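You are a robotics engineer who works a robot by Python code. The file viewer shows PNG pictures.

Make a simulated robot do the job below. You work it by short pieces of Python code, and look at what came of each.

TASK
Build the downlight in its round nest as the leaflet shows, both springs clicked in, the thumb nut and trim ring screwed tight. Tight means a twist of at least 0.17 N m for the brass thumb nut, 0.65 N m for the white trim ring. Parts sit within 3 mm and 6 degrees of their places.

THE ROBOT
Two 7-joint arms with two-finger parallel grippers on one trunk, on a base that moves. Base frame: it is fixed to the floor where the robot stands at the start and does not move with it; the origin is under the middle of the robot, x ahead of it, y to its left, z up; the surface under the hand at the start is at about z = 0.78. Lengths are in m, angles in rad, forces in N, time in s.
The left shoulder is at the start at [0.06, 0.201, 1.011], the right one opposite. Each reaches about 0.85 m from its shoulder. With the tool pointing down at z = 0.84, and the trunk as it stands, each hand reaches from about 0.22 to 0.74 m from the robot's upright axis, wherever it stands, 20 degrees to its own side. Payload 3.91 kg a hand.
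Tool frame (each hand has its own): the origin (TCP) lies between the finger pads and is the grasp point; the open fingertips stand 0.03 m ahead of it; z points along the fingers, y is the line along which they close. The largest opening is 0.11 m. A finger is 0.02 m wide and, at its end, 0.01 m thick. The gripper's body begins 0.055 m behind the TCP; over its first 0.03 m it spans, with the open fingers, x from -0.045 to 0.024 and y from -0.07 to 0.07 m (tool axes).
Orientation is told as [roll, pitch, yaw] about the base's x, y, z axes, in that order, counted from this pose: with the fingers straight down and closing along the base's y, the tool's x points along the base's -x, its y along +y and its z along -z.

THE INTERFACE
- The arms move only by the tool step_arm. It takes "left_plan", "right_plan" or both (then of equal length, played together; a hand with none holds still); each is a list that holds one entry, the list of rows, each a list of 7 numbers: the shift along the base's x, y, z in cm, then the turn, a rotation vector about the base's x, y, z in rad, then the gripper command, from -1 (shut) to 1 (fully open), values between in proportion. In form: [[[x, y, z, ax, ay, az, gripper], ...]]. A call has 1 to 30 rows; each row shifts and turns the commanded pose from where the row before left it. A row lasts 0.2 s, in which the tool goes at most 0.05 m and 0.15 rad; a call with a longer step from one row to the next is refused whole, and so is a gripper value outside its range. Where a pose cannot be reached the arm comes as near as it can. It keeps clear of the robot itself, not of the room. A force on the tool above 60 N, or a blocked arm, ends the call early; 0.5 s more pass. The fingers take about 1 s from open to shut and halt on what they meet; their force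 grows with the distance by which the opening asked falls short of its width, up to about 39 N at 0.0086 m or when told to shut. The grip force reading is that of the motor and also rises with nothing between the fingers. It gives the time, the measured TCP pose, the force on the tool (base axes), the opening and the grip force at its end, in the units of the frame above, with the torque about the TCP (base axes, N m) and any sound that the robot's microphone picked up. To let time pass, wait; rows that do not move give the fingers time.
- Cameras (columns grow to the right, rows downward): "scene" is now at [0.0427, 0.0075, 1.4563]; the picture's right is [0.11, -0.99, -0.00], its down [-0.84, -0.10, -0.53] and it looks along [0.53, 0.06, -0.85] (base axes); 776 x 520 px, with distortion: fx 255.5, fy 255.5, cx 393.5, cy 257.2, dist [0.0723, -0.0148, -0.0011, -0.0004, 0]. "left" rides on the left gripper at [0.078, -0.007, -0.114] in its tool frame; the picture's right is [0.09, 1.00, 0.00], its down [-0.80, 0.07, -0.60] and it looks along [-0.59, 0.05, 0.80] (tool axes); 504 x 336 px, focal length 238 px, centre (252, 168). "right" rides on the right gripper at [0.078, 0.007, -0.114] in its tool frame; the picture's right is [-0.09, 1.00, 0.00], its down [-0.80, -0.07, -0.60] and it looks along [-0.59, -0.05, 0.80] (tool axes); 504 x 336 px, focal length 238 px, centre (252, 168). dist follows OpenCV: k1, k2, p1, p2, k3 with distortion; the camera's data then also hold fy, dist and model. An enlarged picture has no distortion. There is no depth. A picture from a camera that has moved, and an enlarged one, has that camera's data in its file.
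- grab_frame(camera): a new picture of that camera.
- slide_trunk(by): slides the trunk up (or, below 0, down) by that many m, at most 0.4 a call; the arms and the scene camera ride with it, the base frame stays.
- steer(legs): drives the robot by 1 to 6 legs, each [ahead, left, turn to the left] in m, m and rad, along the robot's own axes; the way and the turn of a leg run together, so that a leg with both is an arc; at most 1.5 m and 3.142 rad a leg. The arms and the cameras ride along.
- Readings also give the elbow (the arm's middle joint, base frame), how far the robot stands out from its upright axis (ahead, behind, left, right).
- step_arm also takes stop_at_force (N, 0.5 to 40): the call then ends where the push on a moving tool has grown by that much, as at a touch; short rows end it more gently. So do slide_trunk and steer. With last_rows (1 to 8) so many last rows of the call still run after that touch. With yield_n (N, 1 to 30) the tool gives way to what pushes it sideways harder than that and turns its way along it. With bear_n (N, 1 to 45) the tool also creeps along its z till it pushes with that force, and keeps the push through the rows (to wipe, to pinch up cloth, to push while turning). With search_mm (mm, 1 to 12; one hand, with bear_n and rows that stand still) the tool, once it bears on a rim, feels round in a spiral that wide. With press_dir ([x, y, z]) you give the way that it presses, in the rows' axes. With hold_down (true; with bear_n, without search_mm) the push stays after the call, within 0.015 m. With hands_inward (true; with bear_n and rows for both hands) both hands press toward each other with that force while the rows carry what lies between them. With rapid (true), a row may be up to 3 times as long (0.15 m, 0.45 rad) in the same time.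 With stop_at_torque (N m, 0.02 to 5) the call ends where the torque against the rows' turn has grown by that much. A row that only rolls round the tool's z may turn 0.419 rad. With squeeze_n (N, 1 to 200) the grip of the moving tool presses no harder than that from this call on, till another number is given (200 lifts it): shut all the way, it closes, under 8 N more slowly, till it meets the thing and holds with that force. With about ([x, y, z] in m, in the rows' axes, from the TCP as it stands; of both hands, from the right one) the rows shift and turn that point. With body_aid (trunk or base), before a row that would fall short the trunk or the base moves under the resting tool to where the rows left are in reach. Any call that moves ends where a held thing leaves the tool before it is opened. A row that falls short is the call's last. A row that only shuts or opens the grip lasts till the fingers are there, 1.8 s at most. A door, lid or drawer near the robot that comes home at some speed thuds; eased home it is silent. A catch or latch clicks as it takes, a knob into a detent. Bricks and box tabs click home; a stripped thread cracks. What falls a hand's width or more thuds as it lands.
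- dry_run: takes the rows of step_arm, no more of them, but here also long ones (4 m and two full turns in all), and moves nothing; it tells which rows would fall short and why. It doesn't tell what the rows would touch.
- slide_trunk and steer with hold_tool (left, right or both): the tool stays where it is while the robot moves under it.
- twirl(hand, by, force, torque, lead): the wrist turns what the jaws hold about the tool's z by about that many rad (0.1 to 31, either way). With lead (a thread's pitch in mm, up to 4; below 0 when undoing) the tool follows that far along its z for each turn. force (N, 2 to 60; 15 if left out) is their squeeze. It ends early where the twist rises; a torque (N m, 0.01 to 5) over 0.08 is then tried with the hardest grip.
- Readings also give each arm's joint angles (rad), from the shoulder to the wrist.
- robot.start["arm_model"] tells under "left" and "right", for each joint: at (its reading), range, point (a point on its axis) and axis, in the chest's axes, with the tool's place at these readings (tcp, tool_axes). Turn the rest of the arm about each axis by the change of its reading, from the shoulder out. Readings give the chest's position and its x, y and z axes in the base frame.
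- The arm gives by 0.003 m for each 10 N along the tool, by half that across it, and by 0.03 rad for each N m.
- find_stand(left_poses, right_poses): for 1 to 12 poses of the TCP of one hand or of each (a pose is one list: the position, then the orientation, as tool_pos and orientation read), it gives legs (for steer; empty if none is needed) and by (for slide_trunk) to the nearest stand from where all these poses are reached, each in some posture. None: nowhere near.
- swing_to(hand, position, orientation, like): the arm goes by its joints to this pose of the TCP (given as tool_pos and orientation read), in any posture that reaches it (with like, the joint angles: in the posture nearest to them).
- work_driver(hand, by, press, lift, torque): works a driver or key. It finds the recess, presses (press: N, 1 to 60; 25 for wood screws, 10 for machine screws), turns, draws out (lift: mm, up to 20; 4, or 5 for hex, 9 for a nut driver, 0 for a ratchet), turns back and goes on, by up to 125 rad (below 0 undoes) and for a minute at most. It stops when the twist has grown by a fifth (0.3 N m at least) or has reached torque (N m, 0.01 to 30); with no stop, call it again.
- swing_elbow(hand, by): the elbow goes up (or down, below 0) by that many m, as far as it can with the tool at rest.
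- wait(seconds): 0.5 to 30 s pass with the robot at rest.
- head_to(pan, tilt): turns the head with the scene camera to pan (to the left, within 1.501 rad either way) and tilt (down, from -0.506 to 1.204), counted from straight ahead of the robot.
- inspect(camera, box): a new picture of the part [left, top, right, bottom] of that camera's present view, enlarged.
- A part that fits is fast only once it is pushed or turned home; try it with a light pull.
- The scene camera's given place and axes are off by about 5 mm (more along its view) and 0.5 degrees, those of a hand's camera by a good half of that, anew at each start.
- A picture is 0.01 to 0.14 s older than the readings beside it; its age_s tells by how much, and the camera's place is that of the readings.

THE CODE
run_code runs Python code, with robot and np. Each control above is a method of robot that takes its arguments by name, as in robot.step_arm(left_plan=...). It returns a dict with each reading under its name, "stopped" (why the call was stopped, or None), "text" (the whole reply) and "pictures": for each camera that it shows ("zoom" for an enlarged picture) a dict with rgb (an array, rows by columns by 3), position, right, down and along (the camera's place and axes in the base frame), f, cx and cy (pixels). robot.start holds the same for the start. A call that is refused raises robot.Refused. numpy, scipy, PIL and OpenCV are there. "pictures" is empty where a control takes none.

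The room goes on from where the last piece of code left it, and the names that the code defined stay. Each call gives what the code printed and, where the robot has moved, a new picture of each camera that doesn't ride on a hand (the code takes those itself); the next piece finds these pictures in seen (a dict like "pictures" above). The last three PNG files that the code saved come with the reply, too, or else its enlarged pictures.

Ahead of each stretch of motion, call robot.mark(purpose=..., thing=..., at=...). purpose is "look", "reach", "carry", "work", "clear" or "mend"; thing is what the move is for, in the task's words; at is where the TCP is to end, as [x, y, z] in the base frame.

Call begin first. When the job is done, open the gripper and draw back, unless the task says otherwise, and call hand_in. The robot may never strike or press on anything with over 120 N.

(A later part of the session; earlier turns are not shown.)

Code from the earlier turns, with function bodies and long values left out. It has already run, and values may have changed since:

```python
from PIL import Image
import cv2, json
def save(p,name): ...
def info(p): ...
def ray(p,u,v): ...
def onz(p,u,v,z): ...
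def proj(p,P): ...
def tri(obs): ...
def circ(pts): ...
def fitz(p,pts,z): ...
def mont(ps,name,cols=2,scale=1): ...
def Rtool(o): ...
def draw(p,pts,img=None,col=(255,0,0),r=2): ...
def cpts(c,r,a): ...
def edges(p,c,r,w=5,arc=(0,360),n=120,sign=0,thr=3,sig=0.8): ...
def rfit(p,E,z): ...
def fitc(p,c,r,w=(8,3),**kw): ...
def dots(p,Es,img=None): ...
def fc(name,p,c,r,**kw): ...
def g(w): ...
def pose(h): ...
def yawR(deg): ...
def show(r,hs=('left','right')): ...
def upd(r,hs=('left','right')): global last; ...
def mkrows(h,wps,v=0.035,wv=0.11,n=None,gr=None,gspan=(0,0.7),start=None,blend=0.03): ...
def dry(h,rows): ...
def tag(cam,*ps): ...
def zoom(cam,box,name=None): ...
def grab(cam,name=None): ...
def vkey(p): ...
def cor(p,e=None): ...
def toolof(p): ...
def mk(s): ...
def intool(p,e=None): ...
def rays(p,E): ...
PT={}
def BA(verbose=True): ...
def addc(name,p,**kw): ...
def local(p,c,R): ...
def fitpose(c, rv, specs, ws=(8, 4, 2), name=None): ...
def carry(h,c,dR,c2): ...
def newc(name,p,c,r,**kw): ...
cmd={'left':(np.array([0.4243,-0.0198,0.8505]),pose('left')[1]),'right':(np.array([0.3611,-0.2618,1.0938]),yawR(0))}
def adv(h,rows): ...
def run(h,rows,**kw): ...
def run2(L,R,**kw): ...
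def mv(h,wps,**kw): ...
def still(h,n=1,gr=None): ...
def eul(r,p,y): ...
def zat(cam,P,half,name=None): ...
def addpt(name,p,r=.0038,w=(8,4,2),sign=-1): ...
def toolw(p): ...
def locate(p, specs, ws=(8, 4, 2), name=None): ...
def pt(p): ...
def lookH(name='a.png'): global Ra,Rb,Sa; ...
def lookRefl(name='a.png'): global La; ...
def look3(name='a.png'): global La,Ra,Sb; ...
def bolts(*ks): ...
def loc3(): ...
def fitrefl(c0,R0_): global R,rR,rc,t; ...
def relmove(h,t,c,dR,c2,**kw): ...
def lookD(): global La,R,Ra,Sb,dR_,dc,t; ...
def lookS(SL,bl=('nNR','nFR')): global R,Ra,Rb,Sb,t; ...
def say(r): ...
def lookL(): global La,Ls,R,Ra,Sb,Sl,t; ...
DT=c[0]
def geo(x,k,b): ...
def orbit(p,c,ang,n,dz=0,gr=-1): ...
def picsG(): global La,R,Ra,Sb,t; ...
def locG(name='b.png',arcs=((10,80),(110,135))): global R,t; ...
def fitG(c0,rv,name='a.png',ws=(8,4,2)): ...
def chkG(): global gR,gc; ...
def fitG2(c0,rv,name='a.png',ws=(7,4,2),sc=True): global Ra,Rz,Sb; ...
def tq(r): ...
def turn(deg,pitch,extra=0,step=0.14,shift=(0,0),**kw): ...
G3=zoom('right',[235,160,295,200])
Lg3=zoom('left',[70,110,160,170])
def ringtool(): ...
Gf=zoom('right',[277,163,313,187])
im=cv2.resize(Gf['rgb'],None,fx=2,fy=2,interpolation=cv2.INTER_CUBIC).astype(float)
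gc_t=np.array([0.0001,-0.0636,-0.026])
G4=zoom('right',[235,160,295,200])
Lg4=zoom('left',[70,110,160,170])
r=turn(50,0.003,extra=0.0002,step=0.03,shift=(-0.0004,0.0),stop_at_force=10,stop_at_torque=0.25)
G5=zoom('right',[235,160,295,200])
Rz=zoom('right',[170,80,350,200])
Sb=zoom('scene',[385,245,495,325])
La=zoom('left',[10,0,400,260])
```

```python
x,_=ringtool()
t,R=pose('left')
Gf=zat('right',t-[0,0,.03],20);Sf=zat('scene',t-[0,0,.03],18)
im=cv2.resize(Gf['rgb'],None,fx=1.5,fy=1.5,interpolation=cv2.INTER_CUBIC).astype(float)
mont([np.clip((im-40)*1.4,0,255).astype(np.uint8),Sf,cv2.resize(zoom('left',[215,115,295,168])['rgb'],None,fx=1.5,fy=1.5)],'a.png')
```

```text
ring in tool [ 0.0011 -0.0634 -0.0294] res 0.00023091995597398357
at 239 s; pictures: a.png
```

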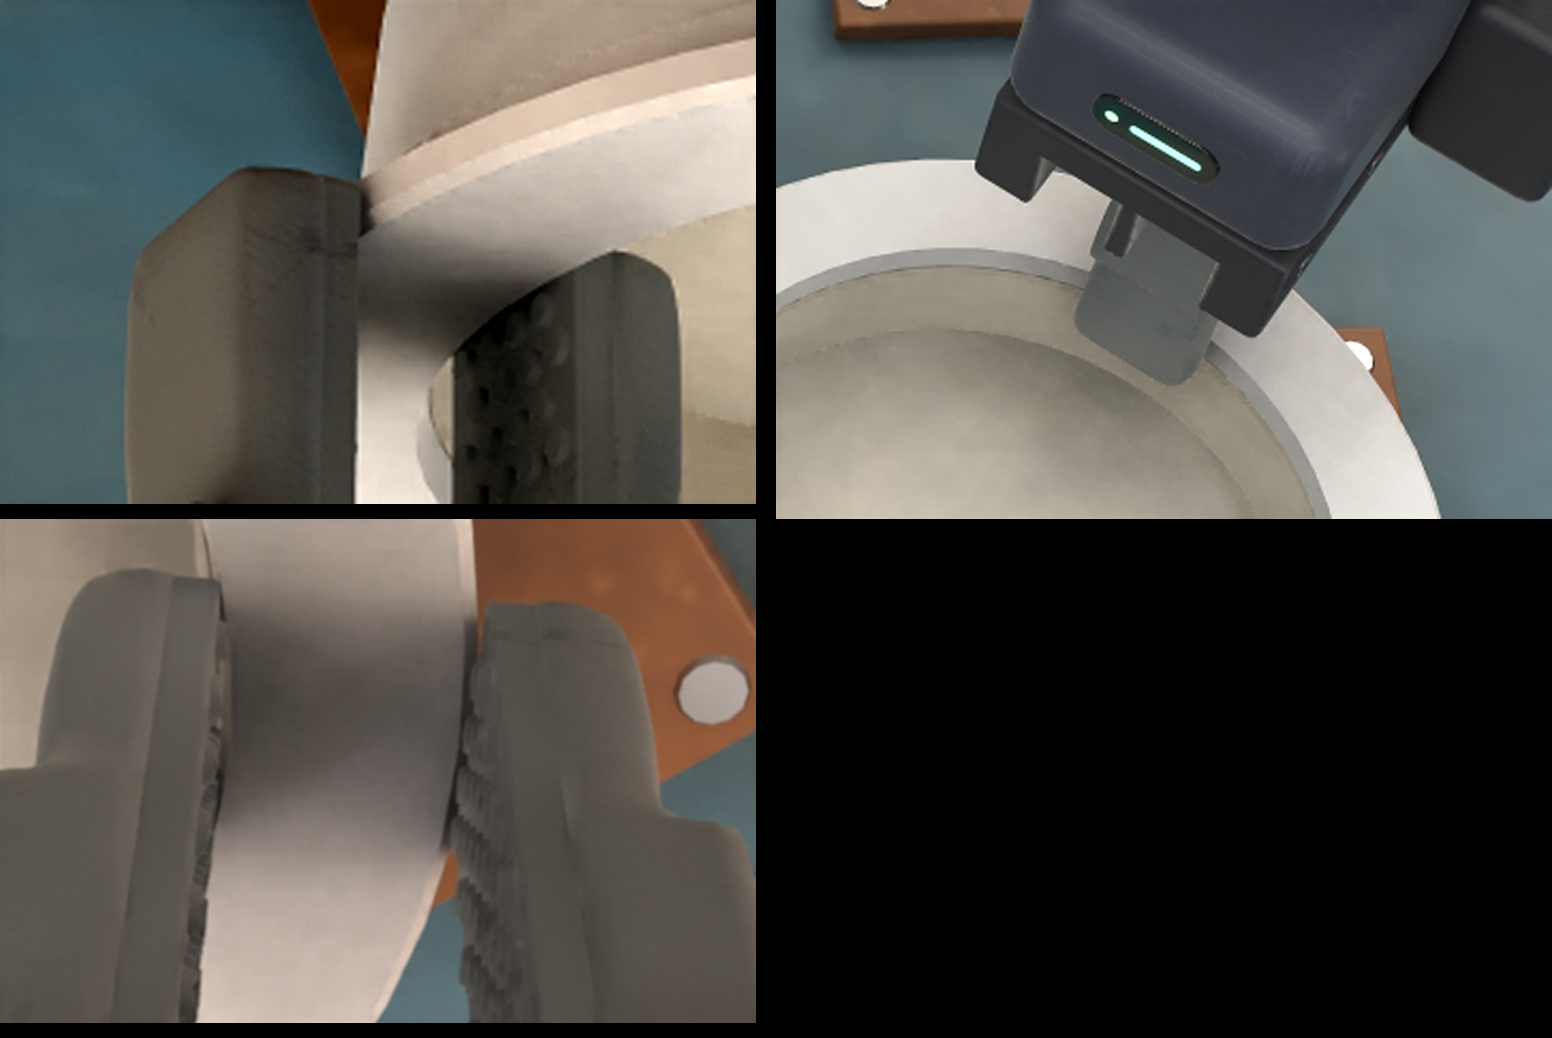

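```python
def turn(deg,pitch,extra=0,step=0.14,shift=(0,0),hold=0,**kw):
    p,R=cmd['left'];c=p+yawR(R.as_euler('xyz',degrees=True)[2]).apply(gc_t)
    n=int(np.ceil(np.radians(abs(deg))/step))
    rows=orbit(p,c,-np.radians(deg),n,dz=-pitch*deg/360)
    m=min(n,4)
    for w in rows[:m]: w[0]+=shift[0]*100/m;w[1]+=shift[1]*100/m;w[2]-=extra*100/m
    r=run('left',rows+still('left',hold),**kw);say(r);tq(r);return r
r=turn(40,0.003,extra=0.0012,step=0.025,stop_at_force=12,stop_at_torque=0.22)
def lookT():
    t,R=pose('left');Gf=zat('right',t-[0,0,.03],22);x,im=ringtool()
    mont([Gf,zoom('right',[170,80,350,200]),im,zoom('scene',[385,245,495,325])],'b.png')
lookT()
```

```text
t 245.5 stopped: stopped in row 28 (left hand): the torque grew by the amount asked; the commanded pose is now the measured one | [("left joints allow a turn about the tool's z of", [1.745, -5.585]), ('stopped in row 28 (left hand)', 'the torque grew by the amount asked; the commanded pose is now the measured one')]
  left [ 0.428  -0.136   0.8762] rpy° [  -0.52    0.69 -159.17] F [1.7, -0.1, 0.0] M [-0.02, -0.01, 0.04] w 0.0175 gf 38.7 q [-0.412, 1.058, 0.661, 1.571, -0.895, 1.169, -1.323]
   cmd [ 0.428  -0.136   0.8762] [  -0.52    0.69 -159.17]
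['stopped in row 28 (left hand): the torque grew by the amount asked; the commanded pose is now the measured one']
  axis torque 0.14 (Mz 0.04, Ft 1.6) Fr 0.7 Fz 0.0  Mr 0.00 Mt -0.02 centre by tool [ 0.4055 -0.0763  0.8508]
ring in tool [ 0.0013 -0.063  -0.0292] res 0.00020635531771865182
at 246 s; pictures: scene, b.png
```

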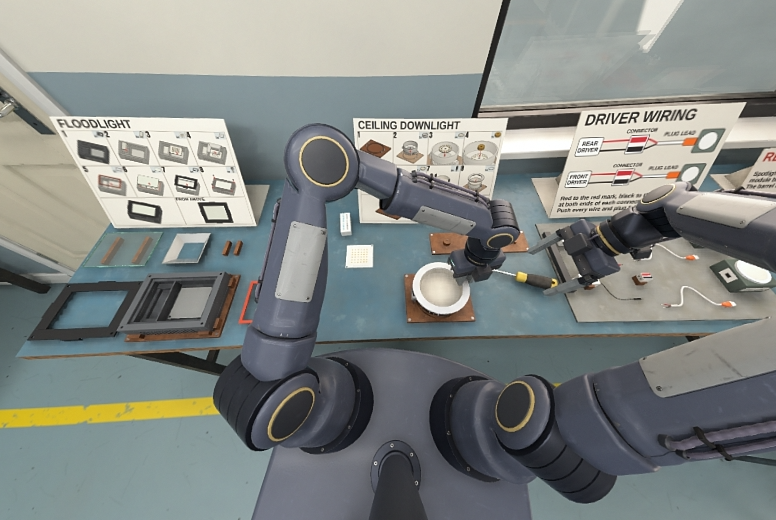

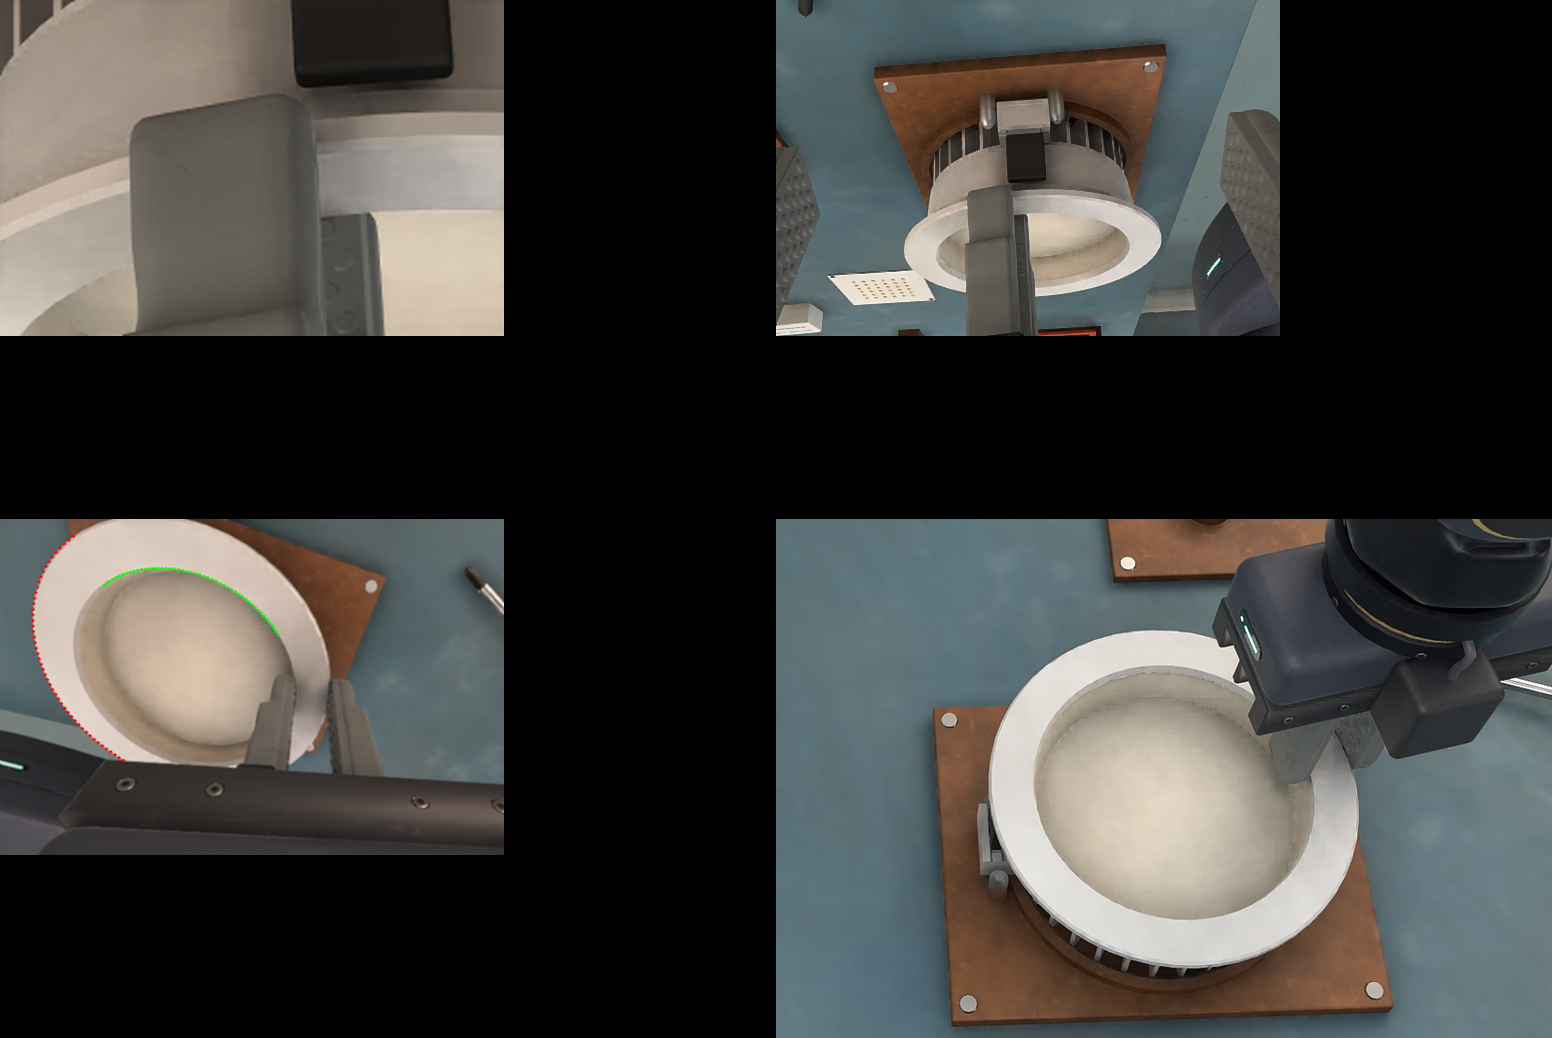

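```python
r=turn(5,0.003,extra=0.0014,step=0.016,hold=3,stop_at_force=22)
lookT()
```

```text
t 247.5 stopped: None | [('left_mean force', [4.56, 0.16, 3.29]), ('right_mean force', [0.09, -0.01, 0.01]), ("left joints allow a turn about the tool's z of", [1.745, -5.76])]
  left [ 0.424  -0.137   0.8758] rpy° [  -0.63    0.8  -162.78] F [5.1, -0.4, 3.5] M [0.03, -0.18, 0.51] w 0.0175 gf 38.7 q [-0.414, 1.061, 0.67, 1.576, -0.906, 1.173, -1.37]
   cmd [ 0.4227 -0.1378  0.8748] [  -0.52    0.69 -164.17]
[]
  axis torque 0.79 (Mz 0.51, Ft 4.4) Fr 1.2 Fz 3.3  Mr 0.18 Mt -0.02 centre by tool [ 0.4053 -0.0759  0.8505]
ring in tool [ 0.0025 -0.0634 -0.0298] res 0.0002841366166653203
at 248 s; pictures: scene, b.png
```

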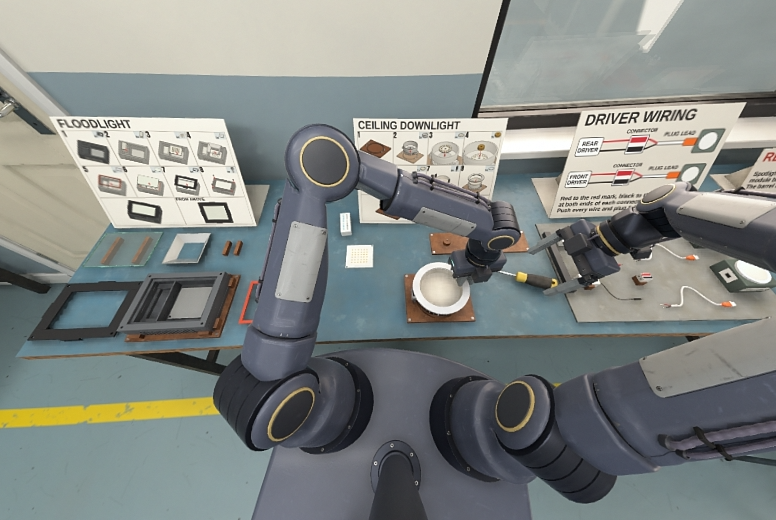

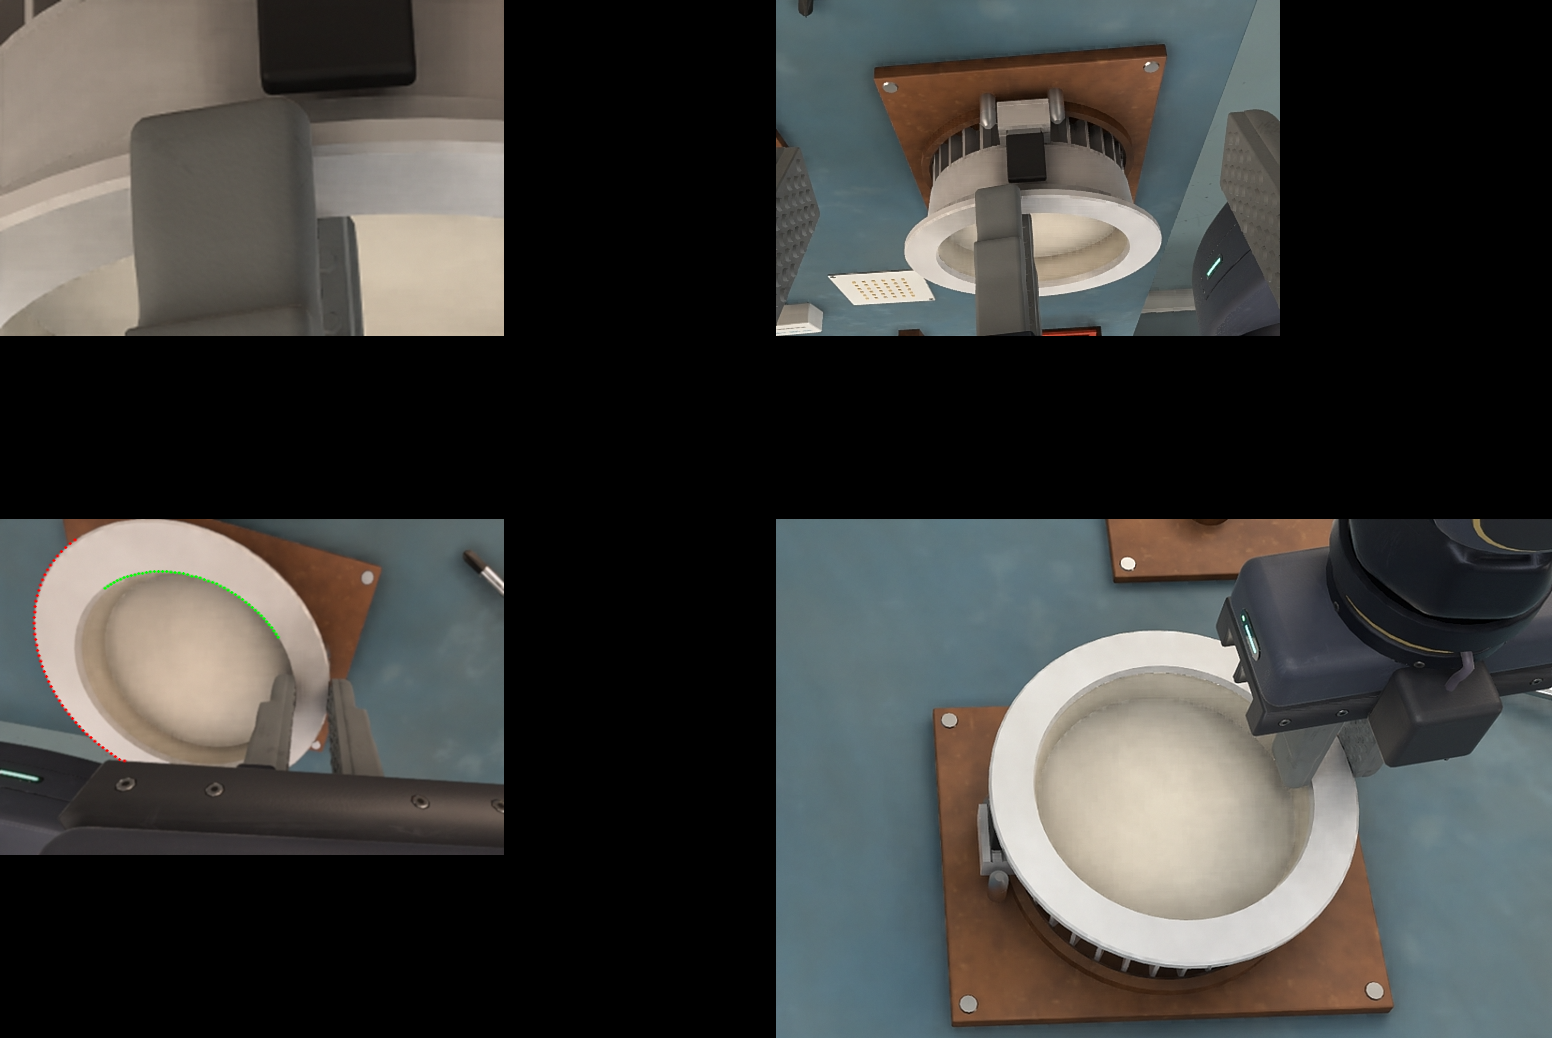

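```python
r=turn(1.8,0.003,extra=0.0004,step=0.011,hold=3,stop_at_force=15)
lookT()
```

```text
t 248.9 stopped: None | [('left_mean force', [5.86, 2.51, 4.11]), ('right_mean force', [0.28, 0.0, -0.1]), ("left joints allow a turn about the tool's z of", [1.745, -5.76])]
  left [ 0.4241 -0.1352  0.8764] rpy° [  -0.69    1.15 -164.61] F [5.2, 3.8, 3.8] M [0.08, -0.16, 0.61] w 0.0177 gf 39.1 q [-0.415, 1.061, 0.674, 1.58, -0.913, 1.173, -1.393]
   cmd [ 0.4208 -0.1383  0.8743] [  -0.52    0.69 -165.97]
[]
  axis torque 1.01 (Mz 0.61, Ft 6.3) Fr -0.9 Fz 4.1  Mr 0.18 Mt 0.04 centre by tool [ 0.4075 -0.0735  0.8512]
ring in tool [ 0.0031 -0.0632 -0.0294] res 0.00022123756150833548
at 249 s; pictures: scene, b.png
```

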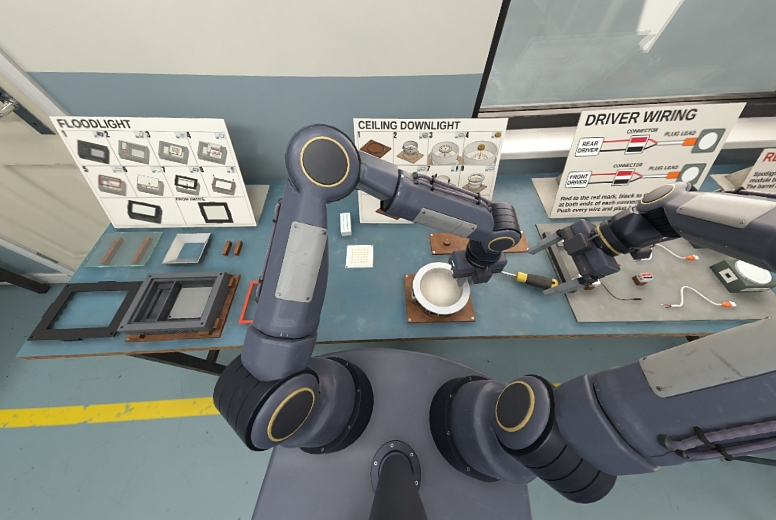

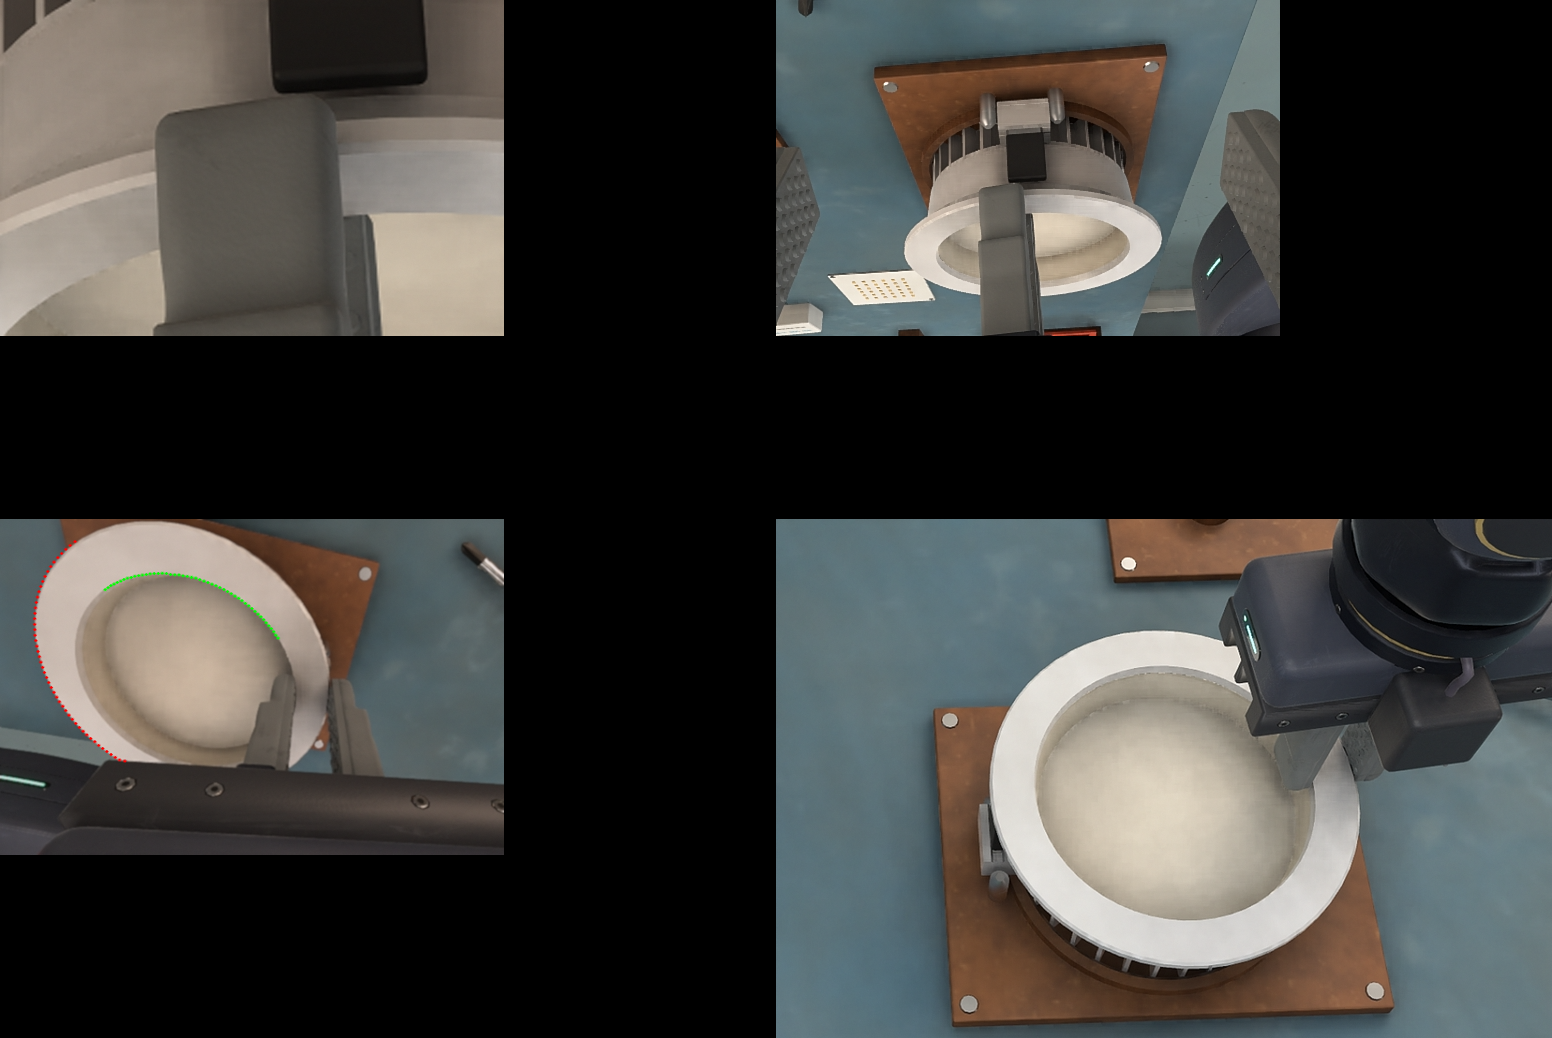

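```python
robot.mark(purpose='clear',thing='white trim ring',at=[0.44,0.10,0.99])
r=run('left',still('left',1,g(0.04)));say(r)
p0=cmd['left'][0]
rows=mv('left',[(p0+[0,0,0.07],None),([0.44,0.10,0.99],yawR(-100))],v=0.026,blend=0.02,gr=g(0.09),gspan=(0.3,0.9))
dry('left',rows)
r=run('left',rows);say(r)
Sb=zoom('scene',[390,250,490,325]);Ra=zoom('right',[185,90,335,195])
locate(Sb,bolts('nNL','nNR','nFL'),ws=(5,3,2));locate(Ra,bolts('nNR','nFR'),ws=(6,3,2))
gc,gR=fitpose([0.404,-0.0768,0.8485],[0,0],[(Sb,.0735,-.0009,-1,(-60,30)),(Sb,.0548,-.0005,1,(120,210)),(Ra,.0735,-.0009,-1,(30,150)),(Ra,.0548,-.0005,1,(230,320))],ws=(5,3,2))
print('ring vs nest centre mm',(gc[:2]-np.mean([PT[k][:2] for k in('nFL','nFR','nNL','nNR')],0))*1e3,'over dish top',(gc[2]-DT[2])*1e3)
mont([Sb,cv2.resize(Ra['rgb'][::-1,::-1],None,fx=1.5,fy=1.5)],'a.png')
zoom('scene',[230,170,620,345],'b.png');
```

```text
t 250.1 stopped: None | [('left_mean force', [0.34, 0.09, 0.14]), ('right_mean force', [0.03, 0.07, 0.09]), ("left joints allow a turn about the tool's z of", [1.745, -5.76])]
  left [ 0.4238 -0.1352  0.8769] rpy° [  -0.86    1.03 -164.61] F [0.3, -0.1, 0.3] M [0.01, 0.02, -0.01] w 0.0404 gf 0.0 q [-0.417, 1.061, 0.672, 1.578, -0.911, 1.178, -1.395]
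   cmd [ 0.4208 -0.1383  0.8743] [  -0.52    0.69 -165.97]
[]
every row is in reach
t 254.0 stopped: None | [("left joints allow a turn about the tool's z of", [2.618, -4.189])]
  left [0.4379 0.1007 0.9902] rpy° [  0.     0.   -99.98] F [-0.6, 0.2, -0.4] M [0.01, 0.01, 0.0] w 0.0903 gf 0.1 q [0.033, 0.353, 0.602, 1.894, -0.531, 1.204, -0.932]
   cmd [0.44 0.1  0.99] [  -0.    0. -100.]
[]
view fix mm/mrad [ 0.3  0.   0.2  0.2 -0.  -0.5] res 0.1
view fix mm/mrad [-1.4  0.5  1.3 -0.3 -0.9  0.4] res 0.14
centre [ 0.4047 -0.076   0.8482] tilt° [ 0.01 -0.01] med res mm 0.11
ring vs nest centre mm [-0.4623  0.7668] over dish top 4.039130357879284
at 254 s; pictures: scene, a.png, b.png
```

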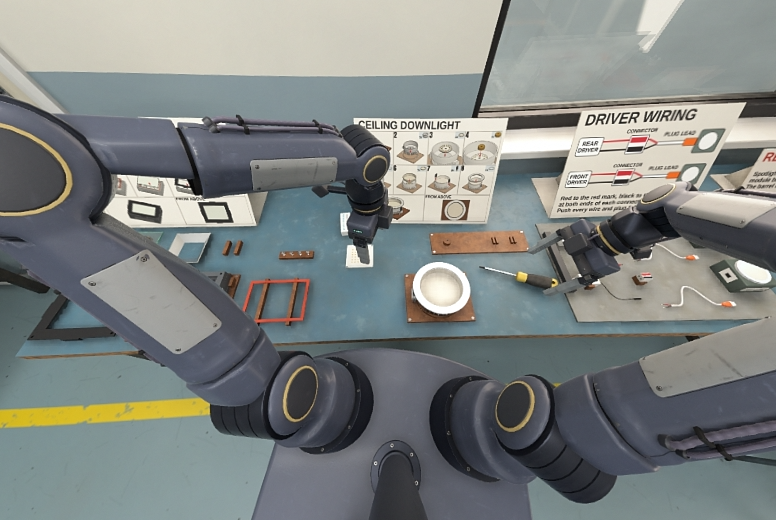

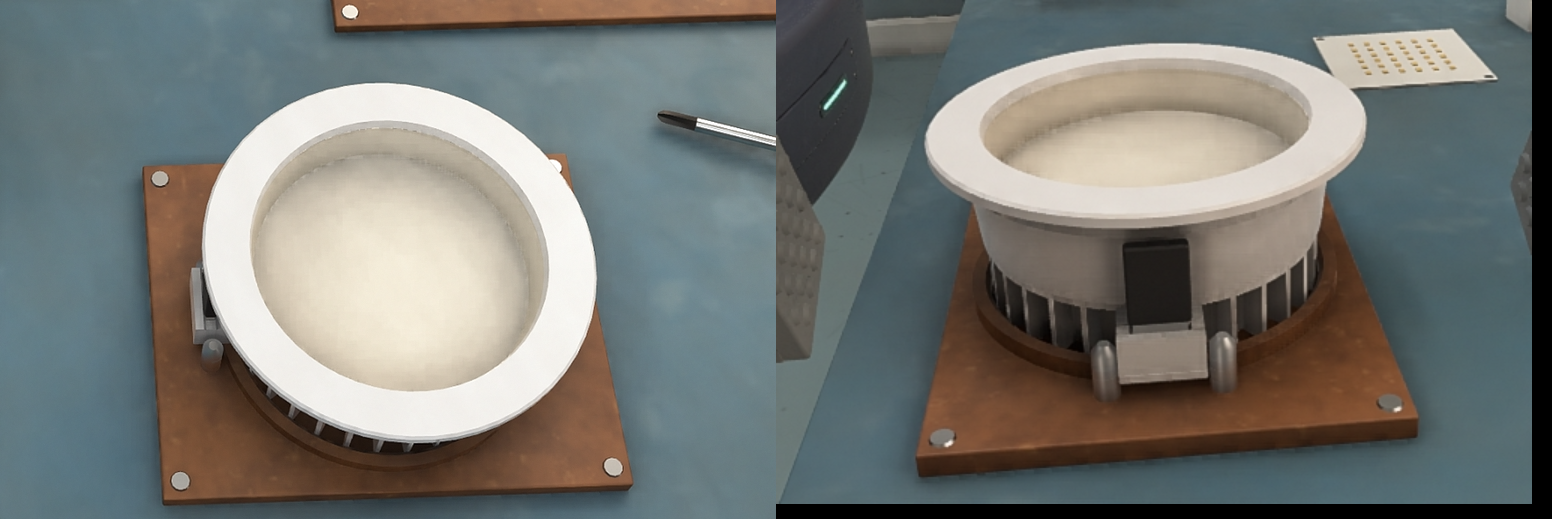

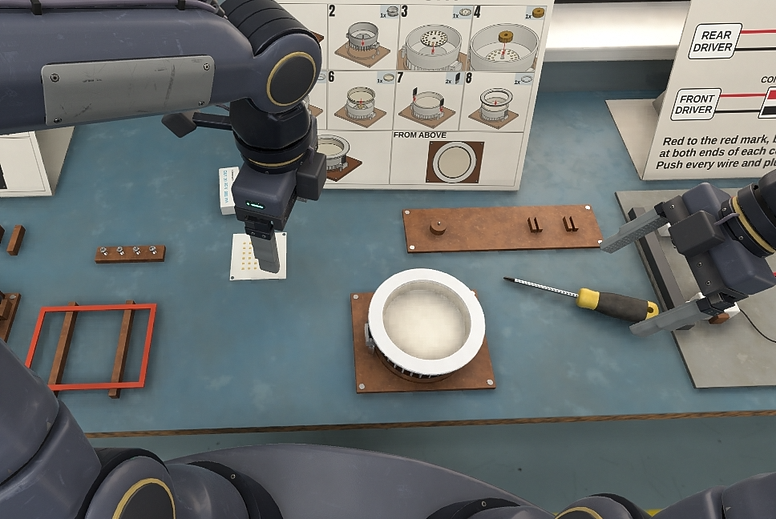

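Request:
hand_in()

```text
Handed in.
```

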